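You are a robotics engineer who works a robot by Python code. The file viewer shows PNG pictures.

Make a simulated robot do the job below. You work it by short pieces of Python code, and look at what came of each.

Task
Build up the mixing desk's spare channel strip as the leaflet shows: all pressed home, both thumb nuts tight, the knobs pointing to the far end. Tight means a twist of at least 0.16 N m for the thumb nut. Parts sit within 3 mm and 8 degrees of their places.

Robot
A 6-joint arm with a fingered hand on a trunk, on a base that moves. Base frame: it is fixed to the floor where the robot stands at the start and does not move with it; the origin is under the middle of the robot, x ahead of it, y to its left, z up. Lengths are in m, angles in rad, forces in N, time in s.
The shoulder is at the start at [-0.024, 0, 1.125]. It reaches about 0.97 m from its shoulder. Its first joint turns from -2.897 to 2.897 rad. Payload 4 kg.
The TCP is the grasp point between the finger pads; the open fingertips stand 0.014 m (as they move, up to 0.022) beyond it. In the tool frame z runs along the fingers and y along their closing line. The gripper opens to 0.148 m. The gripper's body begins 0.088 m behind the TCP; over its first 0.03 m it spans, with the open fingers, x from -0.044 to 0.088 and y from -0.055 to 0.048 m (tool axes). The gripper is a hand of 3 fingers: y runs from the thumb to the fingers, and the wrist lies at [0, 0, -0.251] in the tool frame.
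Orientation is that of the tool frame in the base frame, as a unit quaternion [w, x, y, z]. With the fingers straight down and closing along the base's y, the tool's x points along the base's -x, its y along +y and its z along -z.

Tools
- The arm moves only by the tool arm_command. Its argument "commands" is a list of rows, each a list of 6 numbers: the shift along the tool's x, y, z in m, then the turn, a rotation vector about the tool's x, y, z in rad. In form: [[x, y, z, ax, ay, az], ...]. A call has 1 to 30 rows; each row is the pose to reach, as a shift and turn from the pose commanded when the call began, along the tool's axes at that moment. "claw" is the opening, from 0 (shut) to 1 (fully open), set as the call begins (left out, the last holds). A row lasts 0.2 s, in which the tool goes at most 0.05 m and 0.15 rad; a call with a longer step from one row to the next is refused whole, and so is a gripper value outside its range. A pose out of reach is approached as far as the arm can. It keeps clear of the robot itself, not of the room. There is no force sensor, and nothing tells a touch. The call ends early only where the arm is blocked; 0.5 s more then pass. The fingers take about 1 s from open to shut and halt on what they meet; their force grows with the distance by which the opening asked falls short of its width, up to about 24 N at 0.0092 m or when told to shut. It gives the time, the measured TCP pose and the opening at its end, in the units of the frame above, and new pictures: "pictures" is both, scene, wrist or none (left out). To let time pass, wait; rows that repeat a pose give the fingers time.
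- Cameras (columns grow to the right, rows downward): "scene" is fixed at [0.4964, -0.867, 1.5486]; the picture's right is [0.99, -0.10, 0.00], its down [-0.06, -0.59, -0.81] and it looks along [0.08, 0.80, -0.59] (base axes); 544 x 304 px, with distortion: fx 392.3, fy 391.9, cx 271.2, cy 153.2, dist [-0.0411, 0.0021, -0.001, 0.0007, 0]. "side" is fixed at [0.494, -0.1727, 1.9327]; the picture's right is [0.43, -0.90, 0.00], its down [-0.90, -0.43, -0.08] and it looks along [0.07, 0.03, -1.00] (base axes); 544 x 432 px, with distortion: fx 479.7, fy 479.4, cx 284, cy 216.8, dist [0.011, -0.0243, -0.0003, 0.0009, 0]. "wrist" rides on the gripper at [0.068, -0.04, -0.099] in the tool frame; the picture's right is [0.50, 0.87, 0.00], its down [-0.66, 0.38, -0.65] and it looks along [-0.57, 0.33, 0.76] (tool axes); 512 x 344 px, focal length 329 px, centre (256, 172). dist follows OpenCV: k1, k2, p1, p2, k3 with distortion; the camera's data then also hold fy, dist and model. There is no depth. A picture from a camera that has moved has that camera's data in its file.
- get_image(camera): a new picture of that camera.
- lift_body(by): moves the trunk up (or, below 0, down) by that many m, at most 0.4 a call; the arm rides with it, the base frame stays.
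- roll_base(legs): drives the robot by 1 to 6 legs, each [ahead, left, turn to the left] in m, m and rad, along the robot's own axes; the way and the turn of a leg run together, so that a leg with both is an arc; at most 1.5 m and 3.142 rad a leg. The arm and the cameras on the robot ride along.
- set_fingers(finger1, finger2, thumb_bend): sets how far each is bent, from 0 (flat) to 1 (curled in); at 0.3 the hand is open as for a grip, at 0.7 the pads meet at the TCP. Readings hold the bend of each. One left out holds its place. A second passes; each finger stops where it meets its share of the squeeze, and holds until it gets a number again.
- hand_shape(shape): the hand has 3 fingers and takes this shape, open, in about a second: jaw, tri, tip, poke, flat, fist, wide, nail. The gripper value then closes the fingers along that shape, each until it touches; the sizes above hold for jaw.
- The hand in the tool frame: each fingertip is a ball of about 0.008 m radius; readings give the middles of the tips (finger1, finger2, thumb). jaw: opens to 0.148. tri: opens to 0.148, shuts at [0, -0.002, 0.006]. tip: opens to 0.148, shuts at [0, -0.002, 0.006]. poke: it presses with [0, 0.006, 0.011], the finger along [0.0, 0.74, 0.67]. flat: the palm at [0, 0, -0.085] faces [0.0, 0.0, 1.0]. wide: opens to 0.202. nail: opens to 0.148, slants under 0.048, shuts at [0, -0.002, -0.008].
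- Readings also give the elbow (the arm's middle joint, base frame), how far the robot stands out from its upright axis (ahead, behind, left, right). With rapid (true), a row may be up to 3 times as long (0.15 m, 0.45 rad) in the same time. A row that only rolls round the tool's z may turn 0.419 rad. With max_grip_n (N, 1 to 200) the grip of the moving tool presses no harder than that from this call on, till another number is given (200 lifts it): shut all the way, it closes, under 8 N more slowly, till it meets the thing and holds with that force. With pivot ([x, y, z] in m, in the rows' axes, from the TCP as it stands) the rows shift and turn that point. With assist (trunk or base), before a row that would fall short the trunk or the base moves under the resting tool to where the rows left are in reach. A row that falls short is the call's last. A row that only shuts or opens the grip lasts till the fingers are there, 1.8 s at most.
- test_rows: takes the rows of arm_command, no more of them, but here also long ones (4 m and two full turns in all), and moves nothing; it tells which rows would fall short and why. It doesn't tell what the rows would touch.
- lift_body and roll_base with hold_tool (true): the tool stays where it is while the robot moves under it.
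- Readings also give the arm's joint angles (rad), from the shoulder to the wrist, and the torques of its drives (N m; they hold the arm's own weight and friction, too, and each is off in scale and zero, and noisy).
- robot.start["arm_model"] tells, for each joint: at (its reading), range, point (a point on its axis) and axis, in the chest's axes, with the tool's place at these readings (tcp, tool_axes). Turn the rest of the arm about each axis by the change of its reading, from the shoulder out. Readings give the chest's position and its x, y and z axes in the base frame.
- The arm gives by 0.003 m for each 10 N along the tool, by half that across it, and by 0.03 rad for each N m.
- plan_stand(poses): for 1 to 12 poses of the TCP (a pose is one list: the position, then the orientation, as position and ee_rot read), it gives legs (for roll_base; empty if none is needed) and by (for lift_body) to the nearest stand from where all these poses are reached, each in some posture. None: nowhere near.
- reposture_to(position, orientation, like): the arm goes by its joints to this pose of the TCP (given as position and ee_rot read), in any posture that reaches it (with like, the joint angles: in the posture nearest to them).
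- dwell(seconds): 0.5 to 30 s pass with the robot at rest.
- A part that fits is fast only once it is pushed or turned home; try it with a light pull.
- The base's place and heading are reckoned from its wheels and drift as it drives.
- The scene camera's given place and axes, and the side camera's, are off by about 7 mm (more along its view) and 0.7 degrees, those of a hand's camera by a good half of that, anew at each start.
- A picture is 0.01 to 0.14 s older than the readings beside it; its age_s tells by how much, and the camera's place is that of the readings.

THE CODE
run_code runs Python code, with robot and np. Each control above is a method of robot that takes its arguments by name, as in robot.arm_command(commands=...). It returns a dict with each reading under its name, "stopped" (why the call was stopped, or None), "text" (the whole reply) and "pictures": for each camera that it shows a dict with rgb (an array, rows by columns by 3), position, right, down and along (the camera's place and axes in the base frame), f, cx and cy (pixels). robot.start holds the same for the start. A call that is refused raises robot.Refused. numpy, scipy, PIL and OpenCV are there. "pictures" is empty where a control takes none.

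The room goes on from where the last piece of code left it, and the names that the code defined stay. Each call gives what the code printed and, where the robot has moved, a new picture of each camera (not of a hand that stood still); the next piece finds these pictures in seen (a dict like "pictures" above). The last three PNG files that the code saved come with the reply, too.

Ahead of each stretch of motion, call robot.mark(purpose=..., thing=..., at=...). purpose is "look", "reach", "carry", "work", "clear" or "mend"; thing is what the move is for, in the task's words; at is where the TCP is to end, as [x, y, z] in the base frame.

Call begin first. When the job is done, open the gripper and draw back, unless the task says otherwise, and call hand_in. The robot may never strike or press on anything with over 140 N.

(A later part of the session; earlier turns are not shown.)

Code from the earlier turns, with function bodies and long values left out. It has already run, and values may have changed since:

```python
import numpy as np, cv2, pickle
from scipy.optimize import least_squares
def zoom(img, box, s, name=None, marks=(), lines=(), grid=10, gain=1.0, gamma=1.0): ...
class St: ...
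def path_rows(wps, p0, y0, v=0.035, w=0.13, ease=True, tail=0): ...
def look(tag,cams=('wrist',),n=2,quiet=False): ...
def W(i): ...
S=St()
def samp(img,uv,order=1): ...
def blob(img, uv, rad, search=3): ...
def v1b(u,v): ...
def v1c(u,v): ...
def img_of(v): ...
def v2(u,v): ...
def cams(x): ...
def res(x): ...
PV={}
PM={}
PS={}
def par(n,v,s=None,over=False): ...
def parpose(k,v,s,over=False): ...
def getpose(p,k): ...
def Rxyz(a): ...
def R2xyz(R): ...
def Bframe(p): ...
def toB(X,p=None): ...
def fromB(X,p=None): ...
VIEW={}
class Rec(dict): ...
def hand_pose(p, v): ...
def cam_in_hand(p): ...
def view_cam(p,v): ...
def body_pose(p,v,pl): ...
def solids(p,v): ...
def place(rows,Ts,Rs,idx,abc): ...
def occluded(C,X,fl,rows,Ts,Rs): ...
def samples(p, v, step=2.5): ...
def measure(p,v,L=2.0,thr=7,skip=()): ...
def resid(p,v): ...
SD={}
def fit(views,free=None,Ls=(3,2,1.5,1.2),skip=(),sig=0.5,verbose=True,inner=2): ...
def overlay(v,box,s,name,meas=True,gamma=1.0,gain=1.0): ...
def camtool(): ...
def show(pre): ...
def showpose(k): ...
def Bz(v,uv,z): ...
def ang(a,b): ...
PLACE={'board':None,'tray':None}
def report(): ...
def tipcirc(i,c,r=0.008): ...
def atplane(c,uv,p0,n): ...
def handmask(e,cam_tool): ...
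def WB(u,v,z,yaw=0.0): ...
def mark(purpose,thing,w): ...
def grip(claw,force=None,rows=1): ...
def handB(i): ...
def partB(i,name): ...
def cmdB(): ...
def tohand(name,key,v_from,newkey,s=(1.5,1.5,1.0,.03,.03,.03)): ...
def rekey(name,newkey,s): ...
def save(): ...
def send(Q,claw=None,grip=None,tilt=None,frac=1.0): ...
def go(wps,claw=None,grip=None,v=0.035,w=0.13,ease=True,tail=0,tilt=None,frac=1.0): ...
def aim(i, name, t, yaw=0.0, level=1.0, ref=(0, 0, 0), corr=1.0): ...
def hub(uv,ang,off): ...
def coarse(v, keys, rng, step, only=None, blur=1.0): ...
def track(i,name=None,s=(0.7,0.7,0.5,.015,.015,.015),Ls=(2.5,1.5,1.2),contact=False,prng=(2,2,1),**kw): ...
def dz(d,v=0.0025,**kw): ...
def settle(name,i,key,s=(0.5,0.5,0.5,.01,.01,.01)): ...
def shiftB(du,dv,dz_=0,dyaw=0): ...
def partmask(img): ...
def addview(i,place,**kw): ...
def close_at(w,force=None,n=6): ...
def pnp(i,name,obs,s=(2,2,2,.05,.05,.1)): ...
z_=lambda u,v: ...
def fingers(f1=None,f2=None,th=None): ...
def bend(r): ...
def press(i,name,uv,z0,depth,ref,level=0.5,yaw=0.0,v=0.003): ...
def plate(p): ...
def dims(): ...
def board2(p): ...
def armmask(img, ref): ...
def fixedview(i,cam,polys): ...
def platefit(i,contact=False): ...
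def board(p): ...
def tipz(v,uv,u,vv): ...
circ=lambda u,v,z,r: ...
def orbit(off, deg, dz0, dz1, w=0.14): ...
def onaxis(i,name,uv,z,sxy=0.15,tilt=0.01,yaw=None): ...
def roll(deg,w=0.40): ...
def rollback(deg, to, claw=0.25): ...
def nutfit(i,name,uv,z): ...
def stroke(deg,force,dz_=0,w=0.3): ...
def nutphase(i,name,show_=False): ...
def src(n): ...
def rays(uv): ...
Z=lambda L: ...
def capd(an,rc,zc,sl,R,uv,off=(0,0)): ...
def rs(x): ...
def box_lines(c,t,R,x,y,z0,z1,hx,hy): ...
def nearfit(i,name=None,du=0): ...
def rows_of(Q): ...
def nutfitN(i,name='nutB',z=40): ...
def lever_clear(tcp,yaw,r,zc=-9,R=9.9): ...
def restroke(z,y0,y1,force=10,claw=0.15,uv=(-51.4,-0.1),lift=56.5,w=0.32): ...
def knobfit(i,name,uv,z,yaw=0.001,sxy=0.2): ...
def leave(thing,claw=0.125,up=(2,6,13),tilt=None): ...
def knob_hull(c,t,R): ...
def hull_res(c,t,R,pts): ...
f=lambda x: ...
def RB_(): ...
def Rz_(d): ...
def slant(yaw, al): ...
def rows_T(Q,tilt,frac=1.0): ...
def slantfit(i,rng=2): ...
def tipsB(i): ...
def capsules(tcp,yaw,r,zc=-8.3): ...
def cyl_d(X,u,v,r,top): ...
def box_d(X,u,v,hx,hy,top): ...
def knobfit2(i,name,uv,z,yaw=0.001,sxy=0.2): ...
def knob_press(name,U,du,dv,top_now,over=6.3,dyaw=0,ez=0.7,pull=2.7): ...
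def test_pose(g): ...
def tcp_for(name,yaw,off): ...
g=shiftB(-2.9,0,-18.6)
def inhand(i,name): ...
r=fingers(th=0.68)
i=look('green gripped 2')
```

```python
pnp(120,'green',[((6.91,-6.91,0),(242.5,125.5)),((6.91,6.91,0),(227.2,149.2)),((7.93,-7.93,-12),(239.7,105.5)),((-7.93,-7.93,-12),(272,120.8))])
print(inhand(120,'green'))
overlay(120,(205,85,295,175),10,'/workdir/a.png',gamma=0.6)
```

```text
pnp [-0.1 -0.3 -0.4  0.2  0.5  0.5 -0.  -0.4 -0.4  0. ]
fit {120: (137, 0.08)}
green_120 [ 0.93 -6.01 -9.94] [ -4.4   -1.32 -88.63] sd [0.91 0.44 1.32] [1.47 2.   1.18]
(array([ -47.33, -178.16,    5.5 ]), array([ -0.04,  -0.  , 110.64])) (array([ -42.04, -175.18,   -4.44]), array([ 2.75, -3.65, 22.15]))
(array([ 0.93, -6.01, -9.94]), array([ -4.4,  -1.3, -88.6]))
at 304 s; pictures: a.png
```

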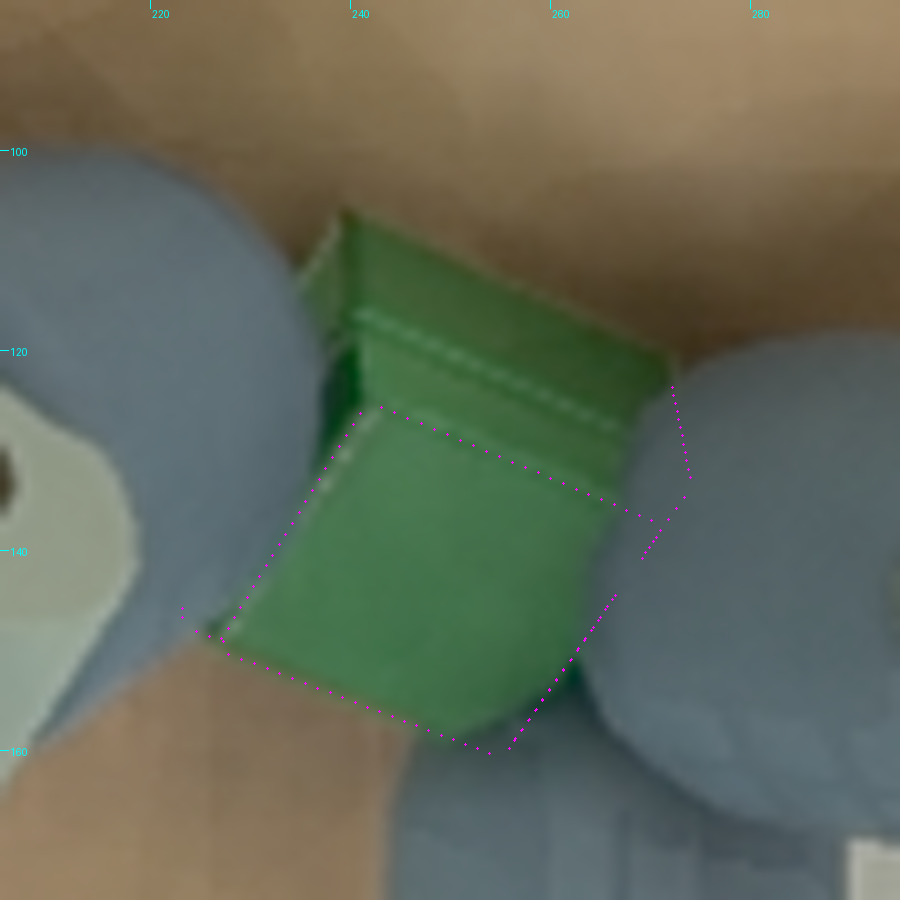

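```python
k=VIEW[120]['place']['green'][0]
PV[k+'.2']=PM[k+'.2']=-7.6; PS[k+'.2']=0.3; PV[k+'.0']=PM[k+'.0']=-0.7; PV[k+'.1']=PM[k+'.1']=-6.9
fit([120],free=lambda n:n.startswith(k+'.'),Ls=(2,1.5,1.2)); showpose(k)
mark('carry','green button',WB(110,13,49,-270))
go([shiftB(0,0,14)],v=0.005,ease=False,claw=0.0,grip=18)
i=look('green lifted')
track(i,'green',s=(1,1.5,0.7,.03,.03,.05),prng=(2,3,1)); print(inhand(i,'green'))
overlay(i,(205,85,295,175),10,'/workdir/a.png',gamma=0.6)
```

```text
fit {120: (167, 0.11)}
green_120 [-0.81 -6.78 -7.61] [ -5.32  -4.5  -90.37] sd [0.2  0.11 0.27] [0.8  0.93 0.88]
#121 green lifted cmd [ 0.4944 -0.1809  0.8646] -232.09 | pic-cmd mm [-0.31  0.12 -0.2 ] rot deg [-0.28 -0.18 -0.1 ] | read-pic [ 1.93 -0.03 -0.33]
   w 0.0097 [0.7, 0.71, 0.65] [[0.0058, 0.0055, 0.0062], [-0.005, 0.0063, 0.0046], [-0.0003, -0.0197, 0.0069]] q [0.494, 0.428, 0.0, 2.239, 0.171, 0.36, 1.836] tq [0.73, -14.45, 0.07, -3.74, -0.03, 0.06, 0.05] chest [0.1269, -0.0004, 1.1299]
fit {121: (184, 0.11)}
cmd (array([ -49.12, -179.44,   19.8 ]), -249.2) hand (array([ -46.42, -178.71,   18.94]), array([ -0.1 ,  -0.03, 110.64])) sd [0.32 0.22 0.39]
green_121 [-0.34 -7.41 -7.74] [ -5.81  -3.57 -90.15] sd [0.27 0.17 0.41] [0.87 0.7  0.72]
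green in B (array([ -39.36, -176.43,   11.2 ]), array([ 5.3 , -4.19, 20.87]))
(array([-0.34, -7.41, -7.74]), array([ -5.8,  -3.6, -90.2]))
at 305 s; pictures: scene, wrist, side, a.png
```

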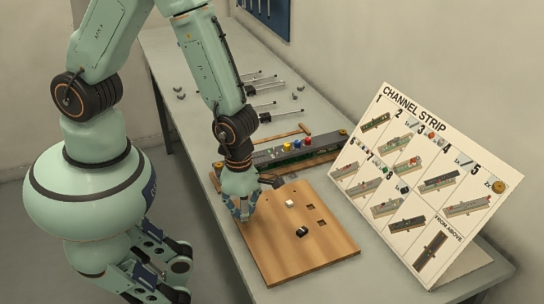

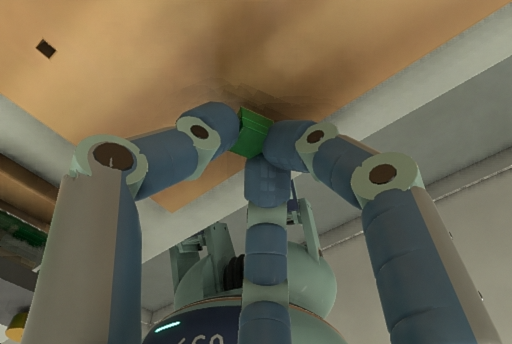

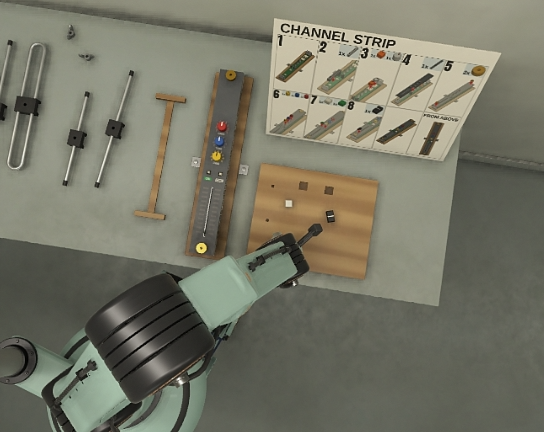

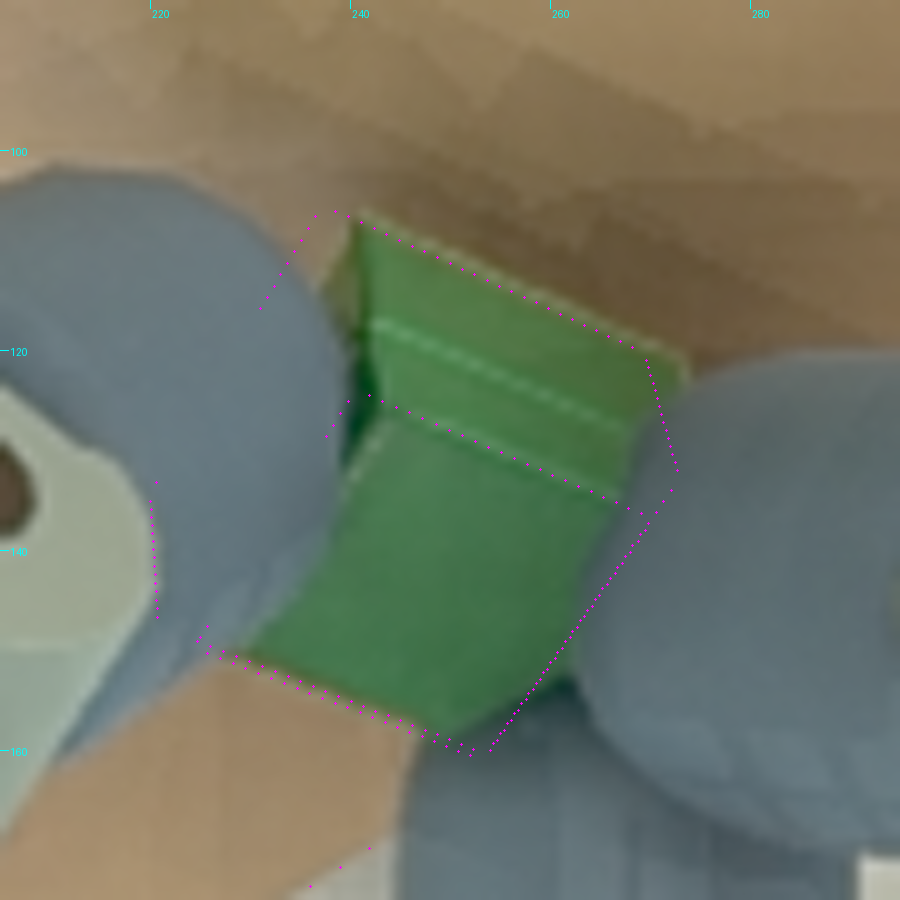

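```python
def cornersB(i,name,pts):
    t,R=body_pose(PV,i,VIEW[i]['place'][name]); return view_cam(PV,i).proj(t+np.array(pts,float)@R.T)
BP=[(6.91,-6.91,0),(6.91,6.91,0),(-6.91,6.91,0),(-6.91,-6.91,0),(7.93,-7.93,-12),(-7.93,-7.93,-12),(7.93,7.93,-2.17)]
U=cornersB(118,'green',BP); print(U.round(1))
zoom(W(118),(203,90,273,160),14,'/workdir/a.png',gamma=0.55,grid=5,marks=[tuple(u) for u in U])
zoom(W(121),(215,97,285,167),14,'/workdir/b.png',gamma=0.55,grid=5)
```

```text
[[228.6 115.2]
 [212.7 140.7]
 [242.6 154.5]
 [259.6 130.7]
 [229.4  96.7]
 [262.7 114.1]
 [209.9 138.3]]
at 305 s; pictures: a.png, b.png
```

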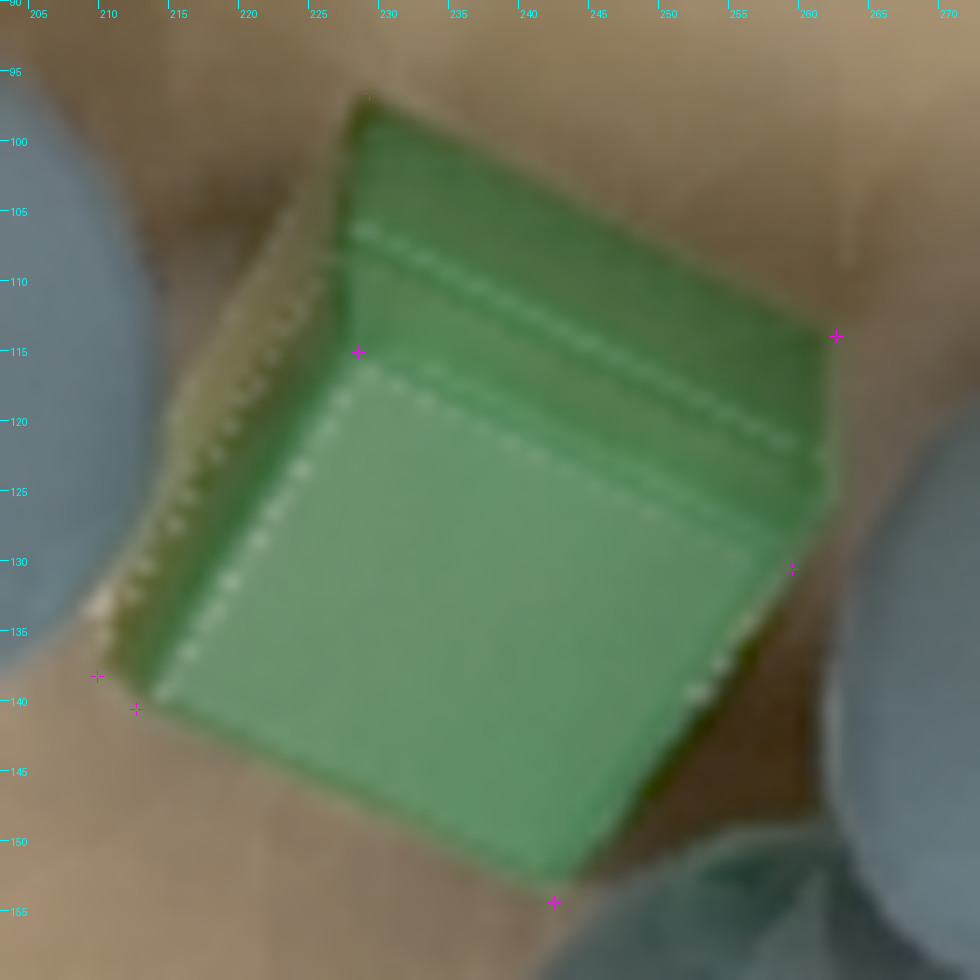

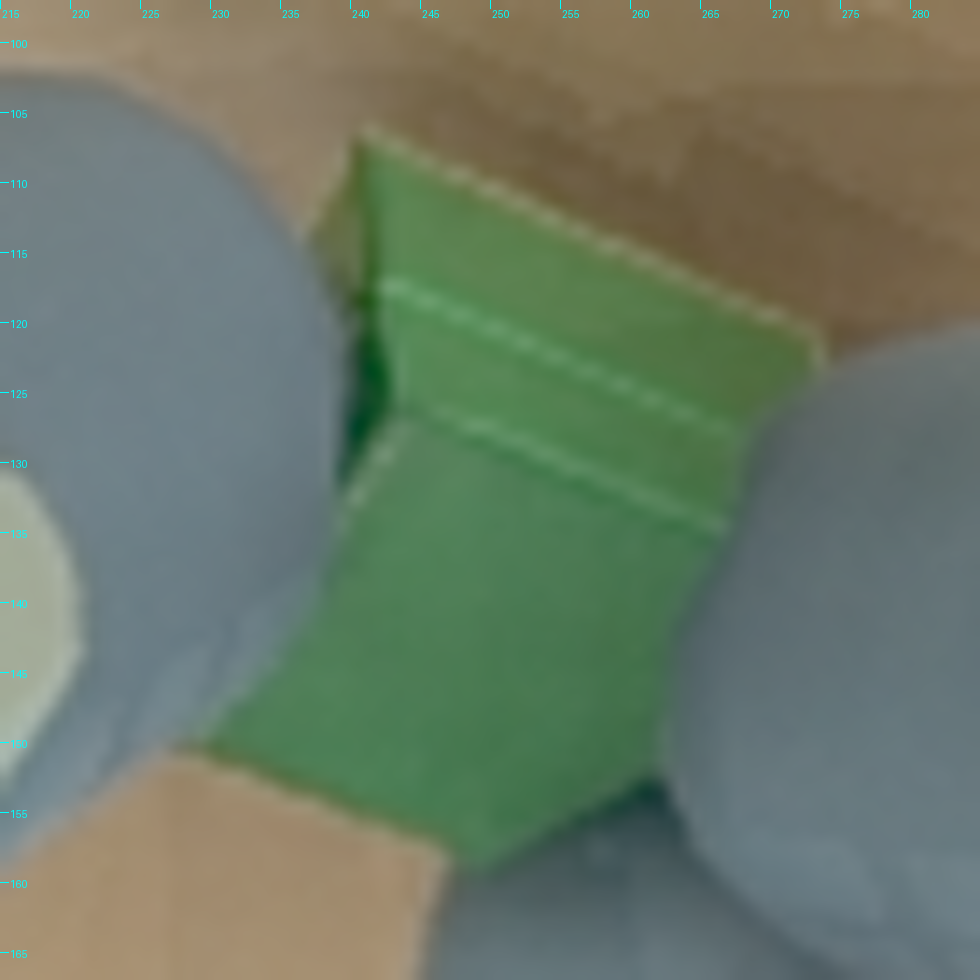

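```python
def backproj(i,name,uv,axis,val):
    t,R=body_pose(PV,i,VIEW[i]['place'][name]); c=view_cam(PV,i)
    d=c.R@np.array([(uv[0]-256)/c.fx,(uv[1]-172)/c.fx,1]); o=R.T@(c.C-t); d=R.T@d
    return o+d*(val-o[axis])/d[axis]
bA=backproj(118,'green',(229.0,96.6),2,-12); bB=backproj(118,'green',(262.4,114.3),2,-12)
bC=backproj(118,'green',(228.6,106.3),1,-7.9); bC2=backproj(118,'green',(258.8,121.3),1,-7.9)
bD=backproj(118,'green',(229.3,116.2),2,-0.2); bD2=backproj(118,'green',(249.8,126.4),2,-0.2)
bE=backproj(118,'green',(215,140.9),2,-0.3); bE2=backproj(118,'green',(240,153),2,-0.3)
bF=backproj(118,'green',(227.6,118.5),2,-0.2); bF2=backproj(118,'green',(214.5,139.4),2,-0.2)
for x in (bA,bB,bC,bC2,bD,bD2,bE,bE2,bF,bF2): print(x.round(2))
def linefit(i,name,pts,lines,z0,sz=0.4,st=0.1):
    k=VIEW[i]['place'][name][0]; c=view_cam(PV,i); x0=getpose(PV,k)
    def rs(x):
        for j in range(6): PV['%s.%d'%(k,j)]=x[j]
        t,R=body_pose(PV,i,VIEW[i]['place'][name]); P=lambda a:c.proj(t+R@np.array(a,float)); r=[]
        for a,b in pts: r+=list(P(a)-b)
        for a,b,us in lines:
            A,B=P(a),P(b); n=np.array([B[1]-A[1],A[0]-B[0]]); n/=np.linalg.norm(n); r+=[n@(np.array(u)-A) for u in us]
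        return np.r_[np.array(r)/0.35,(x[2]-z0)/sz,x[3:5]/st]
    so=least_squares(rs,x0); rs(so.x); sd=np.sqrt(np.diag(np.linalg.inv(so.jac.T@so.jac)))
    for j in range(6): PM['%s.%d'%(k,j)]=so.x[j]; SD['%s.%d'%(k,j)]=sd[j]
    print('res',(so.fun*0.35).round(1)); showpose(k)
linefit(121,'green',[(bA,(240.6,105.7)),(bB,(273.6,121.0)),(bC,(242.4,117.3))],
        [(bC,bC2,[(265.5,127.1)]),(bD,bD2,[(249.5,127.4),(266,134.4)]),(bE,bE2,[(230,151.0),(246,157.2)]),(bF,bF2,[(242.6,129.3),(240.5,132.6)])],-7.6,0.6)
a=getpose(PV,PLACE['green'][0]); print('bottom centre in hand',a[:3]+Rxyz(a[3:])@[0,0,-12])
```

```text
[  8.08  -7.87 -12.  ]
[ -7.87  -7.76 -12.  ]
[ 7.74 -7.9  -4.46]
[-5.96 -7.9  -4.77]
[ 6.42 -6.54 -0.2 ]
[-2.62 -6.55 -0.2 ]
[ 6.01  6.75 -0.3 ]
[-5.71  6.99 -0.3 ]
[ 6.51 -5.3  -0.2 ]
[ 6.53  6.12 -0.2 ]
res [ 0.1  0.7 -0.3  0.1  0.2 -0.9 -1.1  0.8  0.6 -0.2 -0.   0.  -0.   0.1 -0.3 -0.1]
green_121 [-0.91 -5.92 -7.35] [ -5.13  -2.34 -88.87] sd [0.28 0.17 0.47] [0.66 0.73 0.71]
bottom centre in hand [ -0.4159  -6.9959 -19.2871]
at 305 s; pictures: none, as the robot has not moved
```

```python
US,VS=PV['swu'],PV['swv']
g,T=aim(121,'green',(US,VS,41.0),yaw=0,level=1.0,ref=(0,0,-12),corr=0)
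gb=toB(g[:3])+[-1.0,-1.5,0.6]; yb=np.degrees(g[3]-PV['B.t']); print(gb,yb,np.degrees(R2xyz(T)))
g=WB(*gb,yb); u0,v0,z0=toB(S.p)
Q=path_rows([WB(u0+15,v0+20,58,-252),WB(gb[0]-14,gb[1]-25,76,yb+2),g],S.p,S.yaw)
tx=robot.test_rows(commands=rows_T(Q,T,0.8))['text']; print(tx)
if tx.startswith('every'):
    send(Q,tilt=T,frac=0.8)
    i=look('green hover stem')
    track(i,None); print(partB(i,'green'))
    zoom(W(i),(215,97,285,167),14,'/workdir/b.png',gamma=0.55,grid=5,marks=[tuple(u) for u in cornersB(i,'green',[bA,bB,bC,bD,bE,bE2])])
    overlay(i,(100,0,400,280),4,'/workdir/a.png',gamma=0.7)
```

```text
[110.6336  12.7756  61.402 ] -270.94419753046543 [-3.5642  4.3129  0.    ]
would fall short: row 10 (row 10: joint 6 at its end (1 is at the shoulder); short by 0.011 m and 0.035 rad; no clear posture reaches the last pose from here; it does with the base 0.071 m ahead and 0.071 to the left; it does with the tool turned by [0.07, -0.244, 0.017] rad about the base axes; with assist the robot looks for a place from which the rows are in reach)
fingertips at the last pose, as now bent (base frame): [[0.586, 0.043, 0.901], [0.583, 0.053, 0.902], [0.609, 0.056, 0.898]]
at 305 s; pictures: scene, wrist, side
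```

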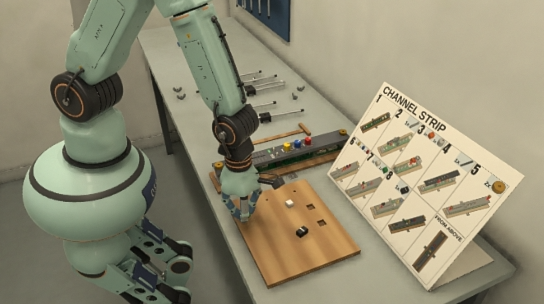

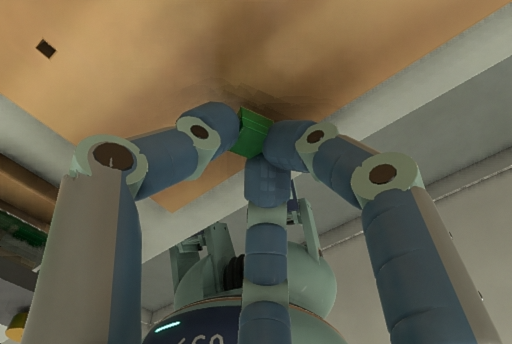

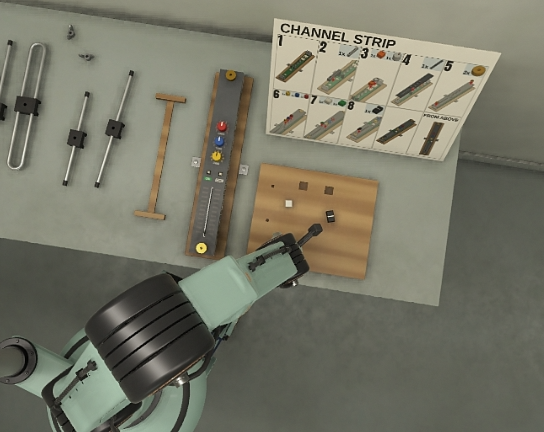

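```python
g,T=aim(121,'green',(US,VS,41.0),yaw=90,level=1.0,ref=(0,0,-12),corr=0)
gb=toB(g[:3])+[-0.8,-2.0,0.6]; yb=np.degrees(g[3]-PV['B.t']); print(gb,yb,np.degrees(R2xyz(T)))
g=WB(*gb,yb); u0,v0,z0=toB(S.p)
mark('carry','green button',WB(gb[0],gb[1],48,yb))
Q=path_rows([WB(u0+15,v0+20,58,-240),WB(gb[0]-20,gb[1]-18,76,yb-5),g],S.p,S.yaw)
tx=robot.test_rows(commands=rows_T(Q,T,0.8))['text']; print(tx)
if tx.startswith('every'):
    send(Q,tilt=T,frac=0.8)
    i=look('green hover stem')
    track(i,None); print(partB(i,'green'))
    zoom(W(i),(215,97,285,167),14,'/workdir/b.png',gamma=0.55,grid=5,marks=[tuple(u) for u in cornersB(i,'green',[bA,bB,bC,bD,bE,bE2])])
    overlay(i,(100,0,400,280),4,'/workdir/a.png',gamma=0.7)
```

```text
[114.7216   5.7286  61.402 ] -181.21258336580112 [-4.3212 -3.5541 -0.    ]
every row is in reach
fingertips at the last pose, as now bent (base frame): [[0.605, 0.04, 0.901], [0.594, 0.037, 0.902], [0.592, 0.064, 0.898]]
#122 green hover stem cmd [0.5965 0.0443 0.9062] -164.10 | pic-cmd mm [-0.46 -0.11  1.15] rot deg [-0.18 -0.1  -0.14] | read-pic [ 1.17 -0.18 -0.17]
   w 0.0096 [0.7, 0.71, 0.65] [[0.0058, 0.0055, 0.0062], [-0.005, 0.0063, 0.0046], [-0.0003, -0.0197, 0.0069]] q [-0.147, 0.384, 0.0, 2.084, -0.225, 0.503, 1.637] tq [0.23, -15.55, 0.17, -5.02, 0.08, -0.13, -0.03] chest [0.1269, -0.0005, 1.1299]
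fit {122: (560, 0.25)}
cmd (array([114.72,   5.73,  61.4 ]), -181.21) hand (array([115.78,   7.37,  61.36]), array([ -5.46,  -2.04, 178.82])) sd [0.03 0.05 0.09]
(array([117.06,  12.55,  53.52]), array([-0.29,  0.21, 90.14]))
at 307 s; pictures: scene, wrist, side, b.png, a.png
```

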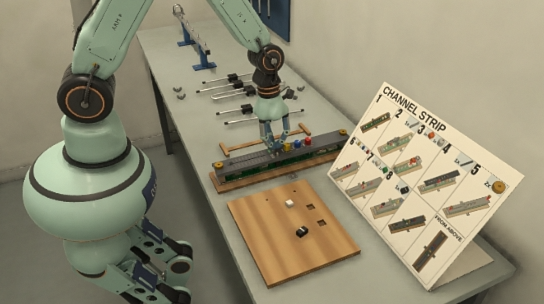

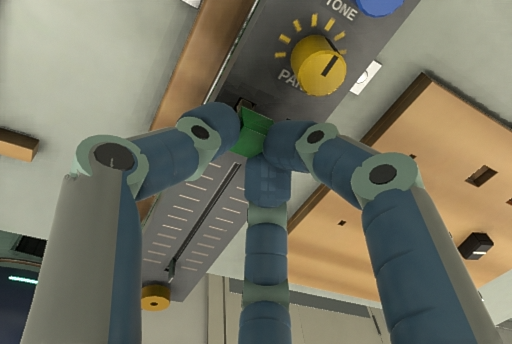

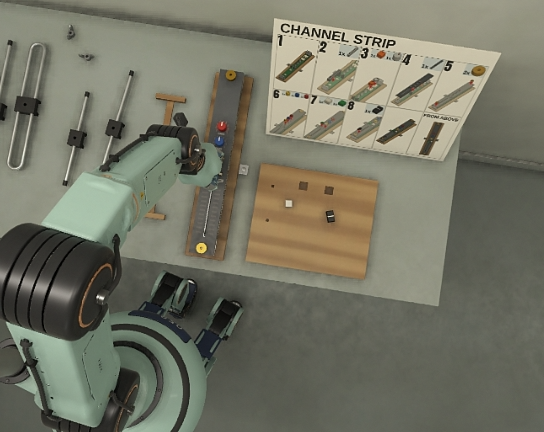

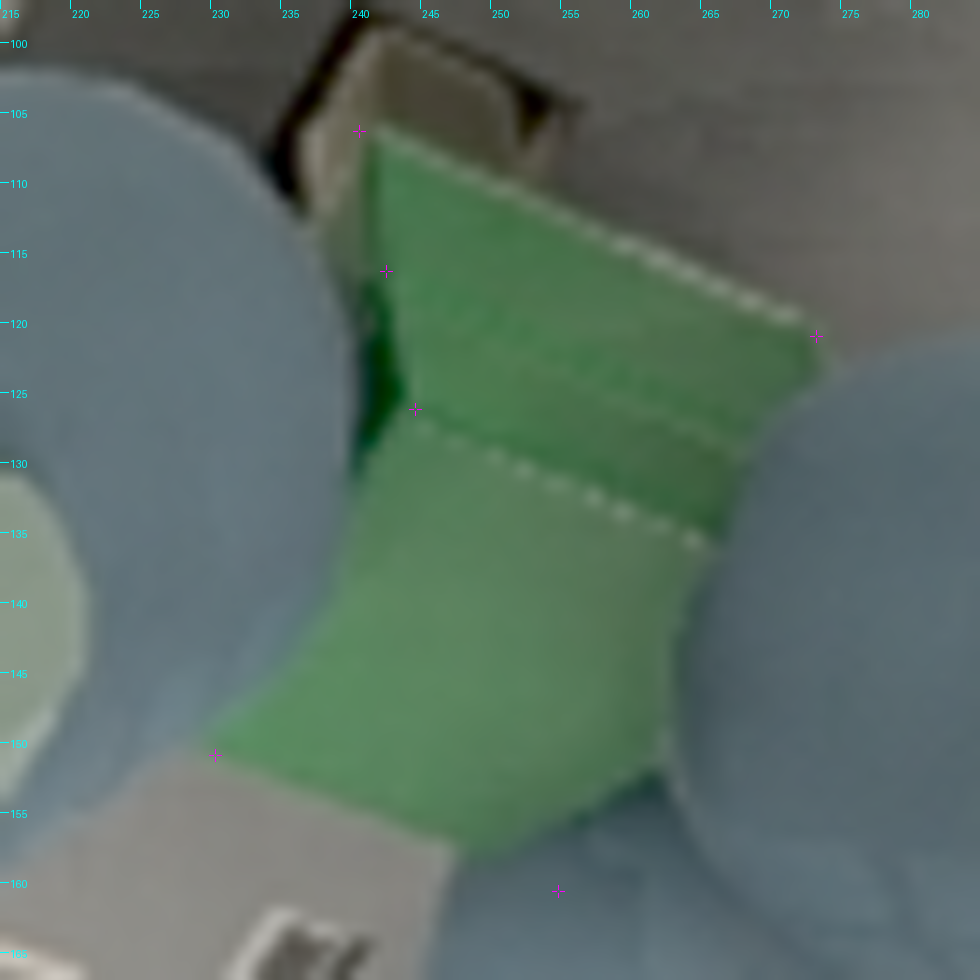

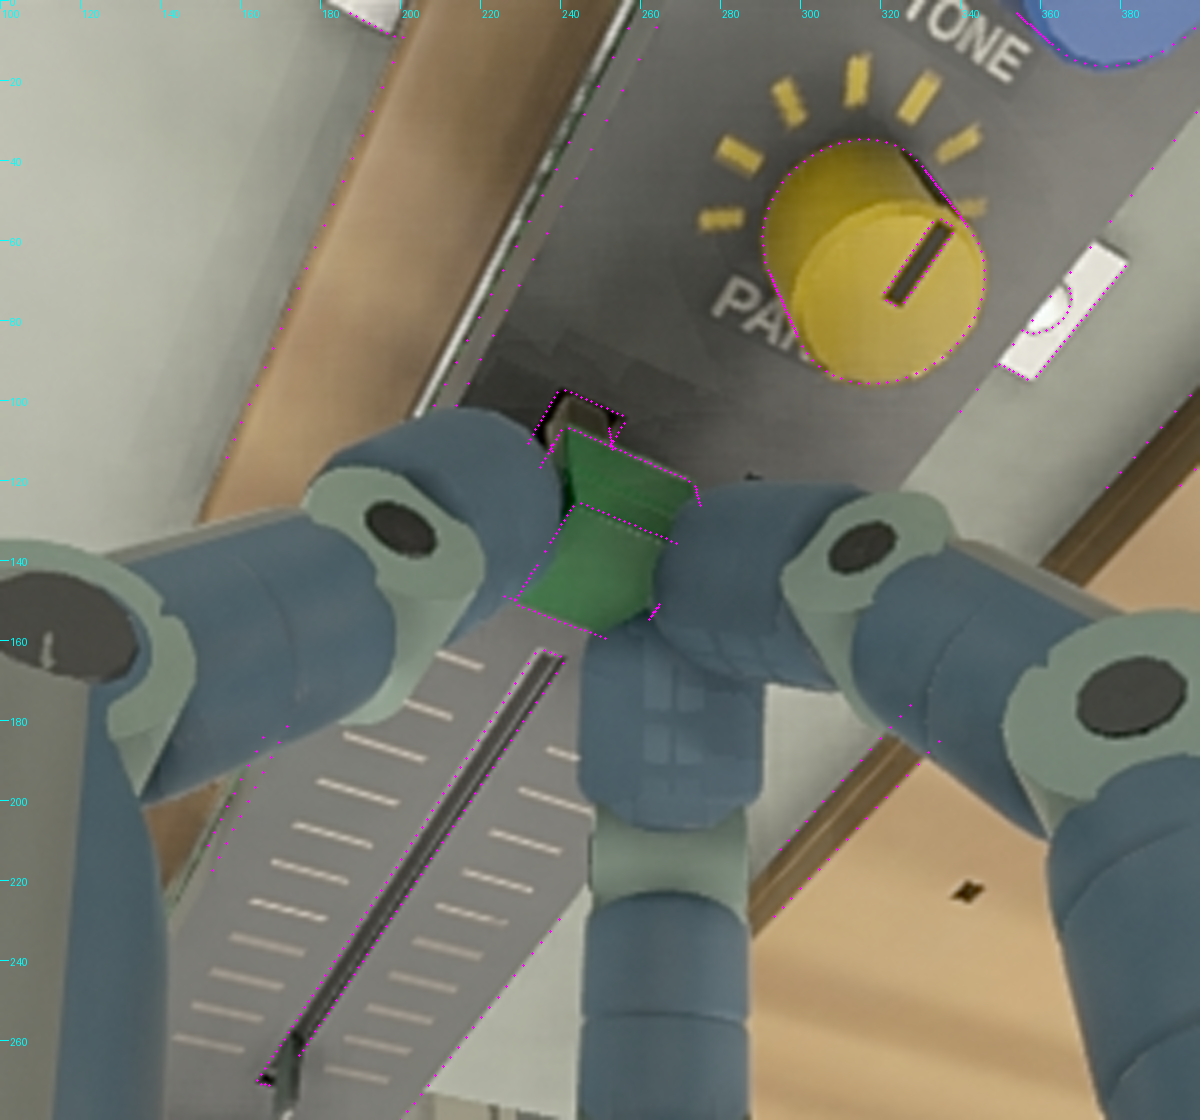

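```python
PV['green_121.1']+=0.15
go([shiftB(-0.2,0.5,-2.5),shiftB(-0.2,0.5,-5.6)],v=0.003,ease=False)
i=look('green low')
track(i,None); print(partB(i,'green'))
t,R=body_pose(PV,i,PLACE['green']); print('bottom',t-12*R[:,2])
zoom(W(i),(215,92,285,162),14,'/workdir/b.png',gamma=0.55,grid=5,marks=[tuple(u) for u in cornersB(i,'green',[bA,bB,bC,bD,bE,bE2])])
```

```text
#123 green low cmd [0.5961 0.0447 0.9006] -164.10 | pic-cmd mm [-1.62 -0.61  0.42] rot deg [-0.16 -0.09 -0.23] | read-pic [2.47 1.   0.46]
   w 0.0096 [0.7, 0.71, 0.65] [[0.0058, 0.0055, 0.0062], [-0.005, 0.0063, 0.0046], [-0.0003, -0.0197, 0.0069]] q [-0.148, 0.396, 0.0, 2.086, -0.229, 0.489, 1.644] tq [0.07, -15.94, 0.14, -4.29, -0.09, -0.17, 0.04] chest [0.127, -0.0004, 1.1299]
fit {123: (566, 0.27)}
cmd (array([114.52,   6.23,  55.8 ]), -181.21) hand (array([116.09,   8.22,  56.3 ]), array([ -5.4 ,  -2.07, 178.74])) sd [0.03 0.05 0.09]
(array([117.39,  13.26,  48.49]), array([-0.22,  0.17, 90.06]))
bottom [117.3537  13.2138  36.4911]
at 308 s; pictures: scene, wrist, side, b.png
```

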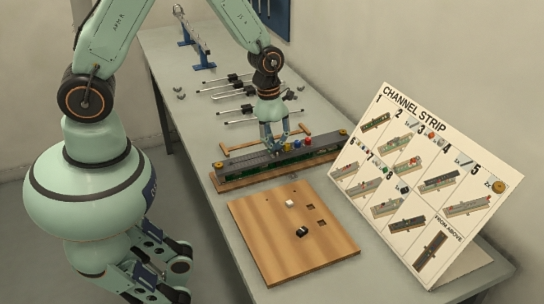

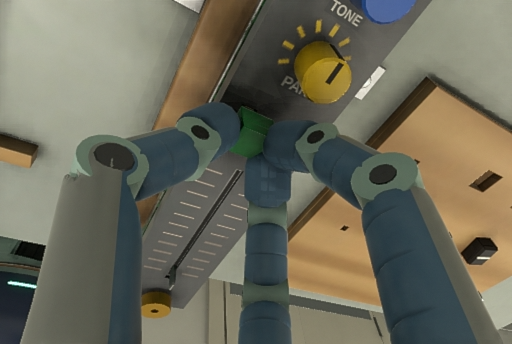

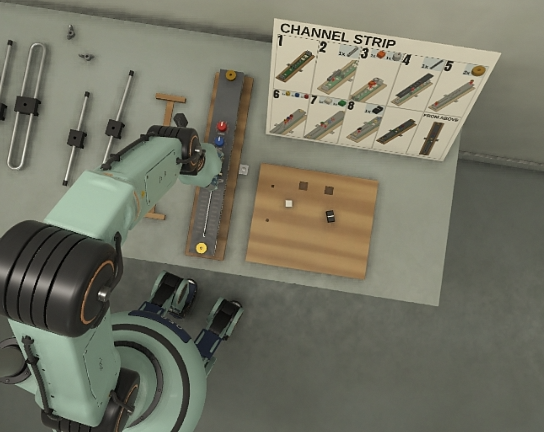

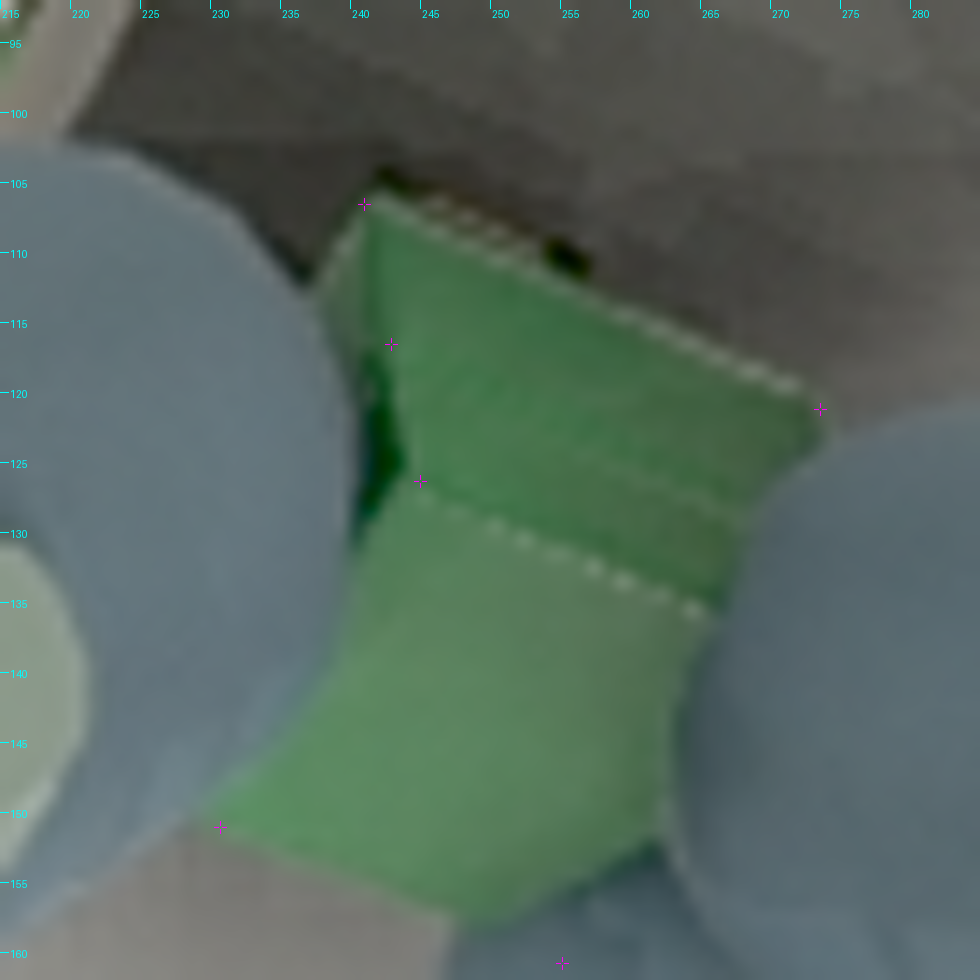

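```python
mark('work','green button',shiftB(-0.5,-0.25,-13))
go([shiftB(-0.5,-0.25,-0.8),shiftB(-0.5,-0.25,-6.3)],v=0.002,ease=False)
i=look('green in')
track(i,None,contact=True); print(partB(i,'green'))
zoom(W(i),(215,92,285,162),14,'/workdir/b.png',gamma=0.55,grid=5,marks=[tuple(u) for u in cornersB(i,'green',[bA,bB,bC,bD,bE,bE2])])
```

```text
#124 green in cmd [0.5957 0.0443 0.8943] -164.10 | pic-cmd mm [-1.54 -0.12  0.63] rot deg [-0.12 -0.04 -0.16] | read-pic [ 1.49 -0.8  -1.26]
   w 0.0096 [0.7, 0.71, 0.65] [[0.0058, 0.0055, 0.0062], [-0.005, 0.0063, 0.0046], [-0.0003, -0.0197, 0.0069]] q [-0.147, 0.41, 0.0, 2.087, -0.236, 0.473, 1.651] tq [-0.19, -16.19, 0.31, -4.19, 0.01, 0.03, 0.04] chest [0.127, -0.0005, 1.1299]
fit {124: (561, 0.27)}
cmd (array([114.02,   5.98,  49.5 ]), -181.21) hand (array([115.37,   8.01,  49.46]), array([ -5.41,  -2.05, 178.75])) sd [0.03 0.05 0.08]
(array([116.67,  13.05,  41.65]), array([-0.23,  0.19, 90.06]))
at 309 s; pictures: scene, wrist, side, b.png
```

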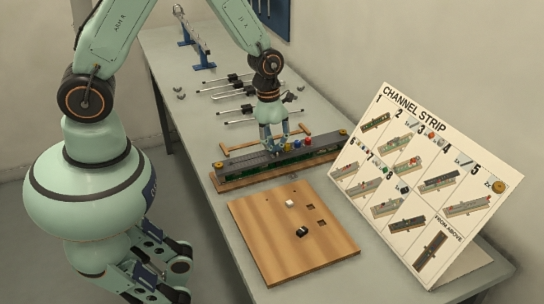

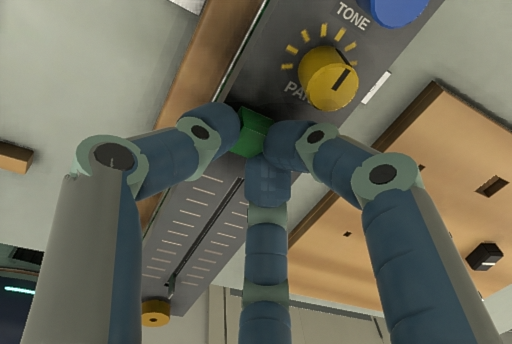

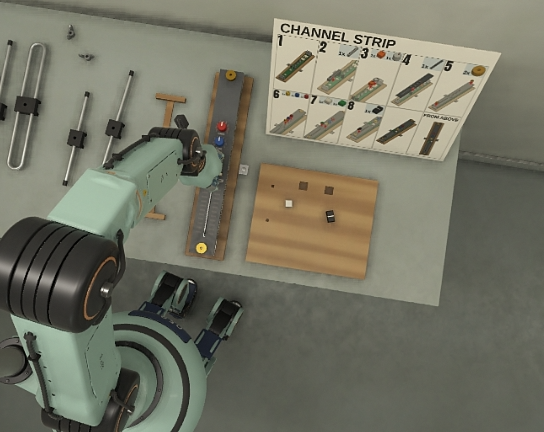

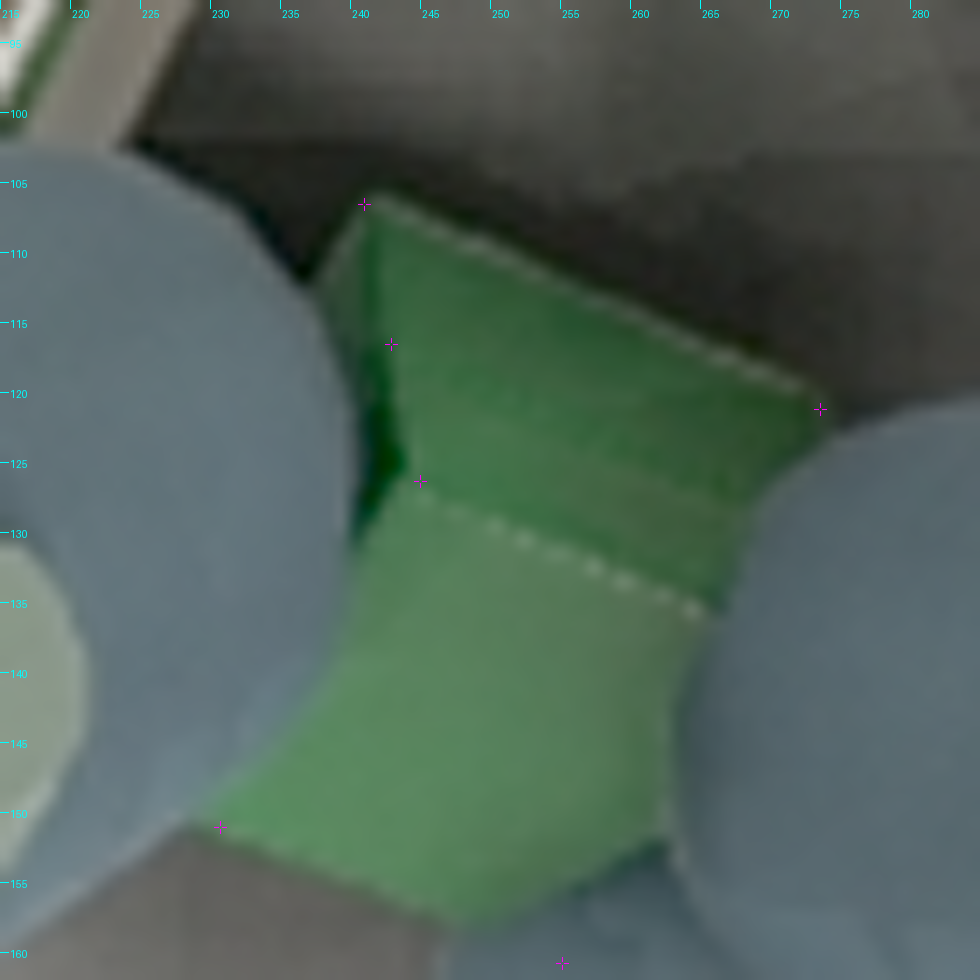

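```python
go([shiftB(0.15,0,-7.0)],v=0.0018,ease=False)
i=look('green pressed')
track(i,None,contact=True); print(partB(i,'green'))
zoom(W(i),(215,92,285,162),14,'/workdir/b.png',gamma=0.55,grid=5,marks=[tuple(u) for u in cornersB(i,'green',[bA,bB,bC,bD,bE,bE2])])
```

```text
#125 green pressed cmd [0.5959 0.0444 0.8873] -164.10 | pic-cmd mm [-0.08  0.2   5.72] rot deg [-0.05 -0.31 -0.22] | read-pic [ 1.09 -0.57 -1.15]
   w 0.0097 [0.7, 0.71, 0.65] [[0.0045, 0.0065, 0.0045], [-0.005, 0.0063, 0.0046], [-0.0003, -0.0197, 0.0069]] q [-0.147, 0.419, 0.0, 2.086, -0.236, 0.464, 1.651] tq [-0.3, -11.15, -0.12, -2.13, 0.19, -0.41, 0.0] chest [0.1267, 0.0003, 1.1296]
fit {125: (529, 0.24)}
cmd (array([114.17,   5.98,  42.5 ]), -181.21) hand (array([115.96,   7.93,  47.  ]), array([ -5.35,  -2.21, 178.76])) sd [0.03 0.05 0.08]
(array([117.27,  12.97,  39.19]), array([-0.18,  0.03, 90.09]))
at 310 s; pictures: scene, wrist, side, b.png
```

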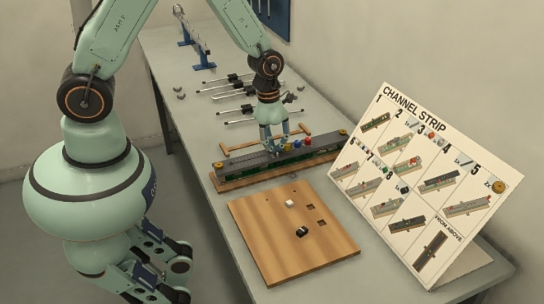

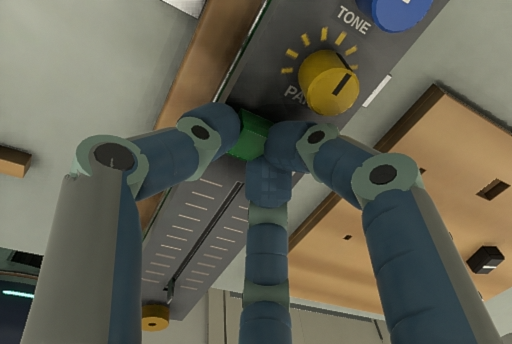

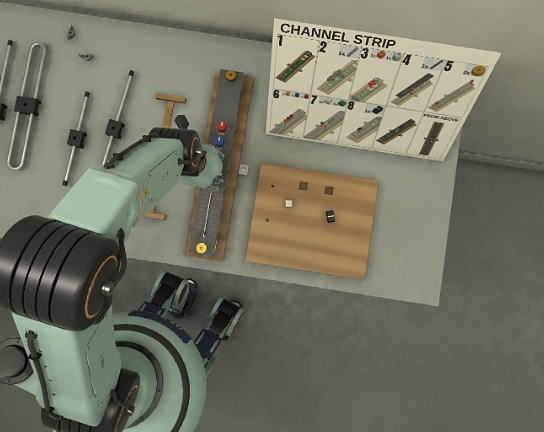

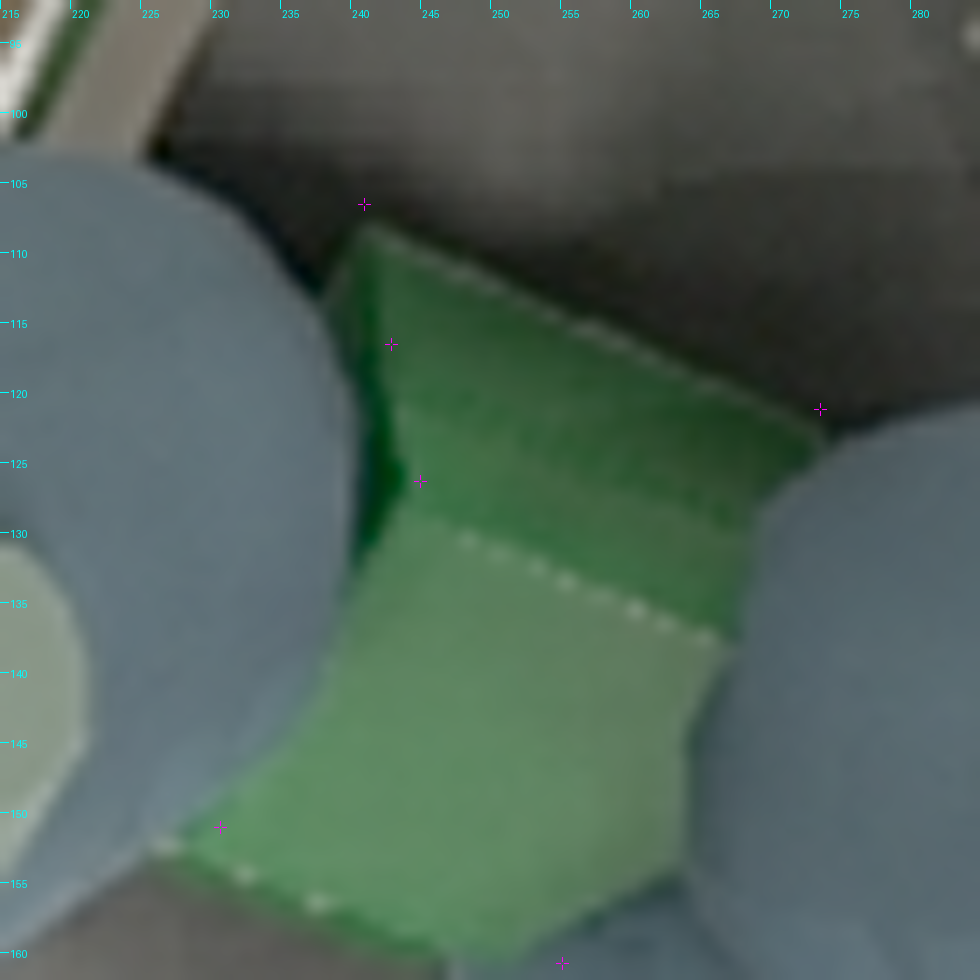

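```python
def btnfit(i,name,v,z,yaw,near=True):
    addview(i,PLACE,cmdw=0,sp=1.2); k=onaxis(i,name,(US,v),z,0.15,0.008,yaw=np.radians(yaw)); PS[k+'.5']=0.03
    coarse(i,['V%d.%d'%(i,j) for j in range(3)],(2,2,3),(.3,.3,.4),only=('board','plate','yellow')); coarse(i,[k+'.2'],(2,),(.2,),only=name)
    fit([i],free=lambda n:n.startswith(('V%d.'%i,k)),Ls=(2,1.5,1.2)); print(cmdB(),handB(i)); showpose(k)
btnfit(125,'green',VS,40.4,90)
dz(47.0+2.7-cmdB()[0][2],v=0.003)
i=look('green pulled')
btnfit(i,'green',VS,40.4,90)
overlay(i,(215,92,285,162),12,'/workdir/a.png',gamma=0.55)
```

```text
fit {125: (546, 0.22)}
(array([114.17,   5.98,  42.5 ]), -181.21) (array([115.89,   7.86,  46.86]), array([ -5.37,  -2.19, 178.75]))
green_ax125 [116.83  13.02  40.08] [-0.01 -0.5  89.88] sd [0.13 0.11 0.24] [0.44 0.39 0.83]
#126 green pulled cmd [0.5959 0.0444 0.8945] -164.10 | pic-cmd mm [-0.39  0.27 -0.86] rot deg [-0.07 -0.07 -0.21] | read-pic [ 1.3  -0.64  0.63]
   w 0.0096 [0.7, 0.71, 0.65] [[0.0063, 0.0057, 0.0068], [-0.005, 0.0063, 0.0046], [-0.0003, -0.0197, 0.0069]] q [-0.147, 0.412, 0.0, 2.087, -0.234, 0.471, 1.649] tq [0.74, -17.05, 0.26, -4.5, -0.21, 0.2, 0.0] chest [0.126, 0.0001, 1.1287]
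fit {126: (538, 0.19)}
(array([114.17,   5.98,  49.7 ]), -181.21) (array([115.61,   7.75,  47.99]), array([ -5.39,  -2.08, 178.75]))
green_ax126 [116.86  12.98  40.13] [ 0.1  -0.42 91.08] sd [0.13 0.11 0.25] [0.42 0.38 0.75]
at 311 s; pictures: scene, wrist, side, a.png
```

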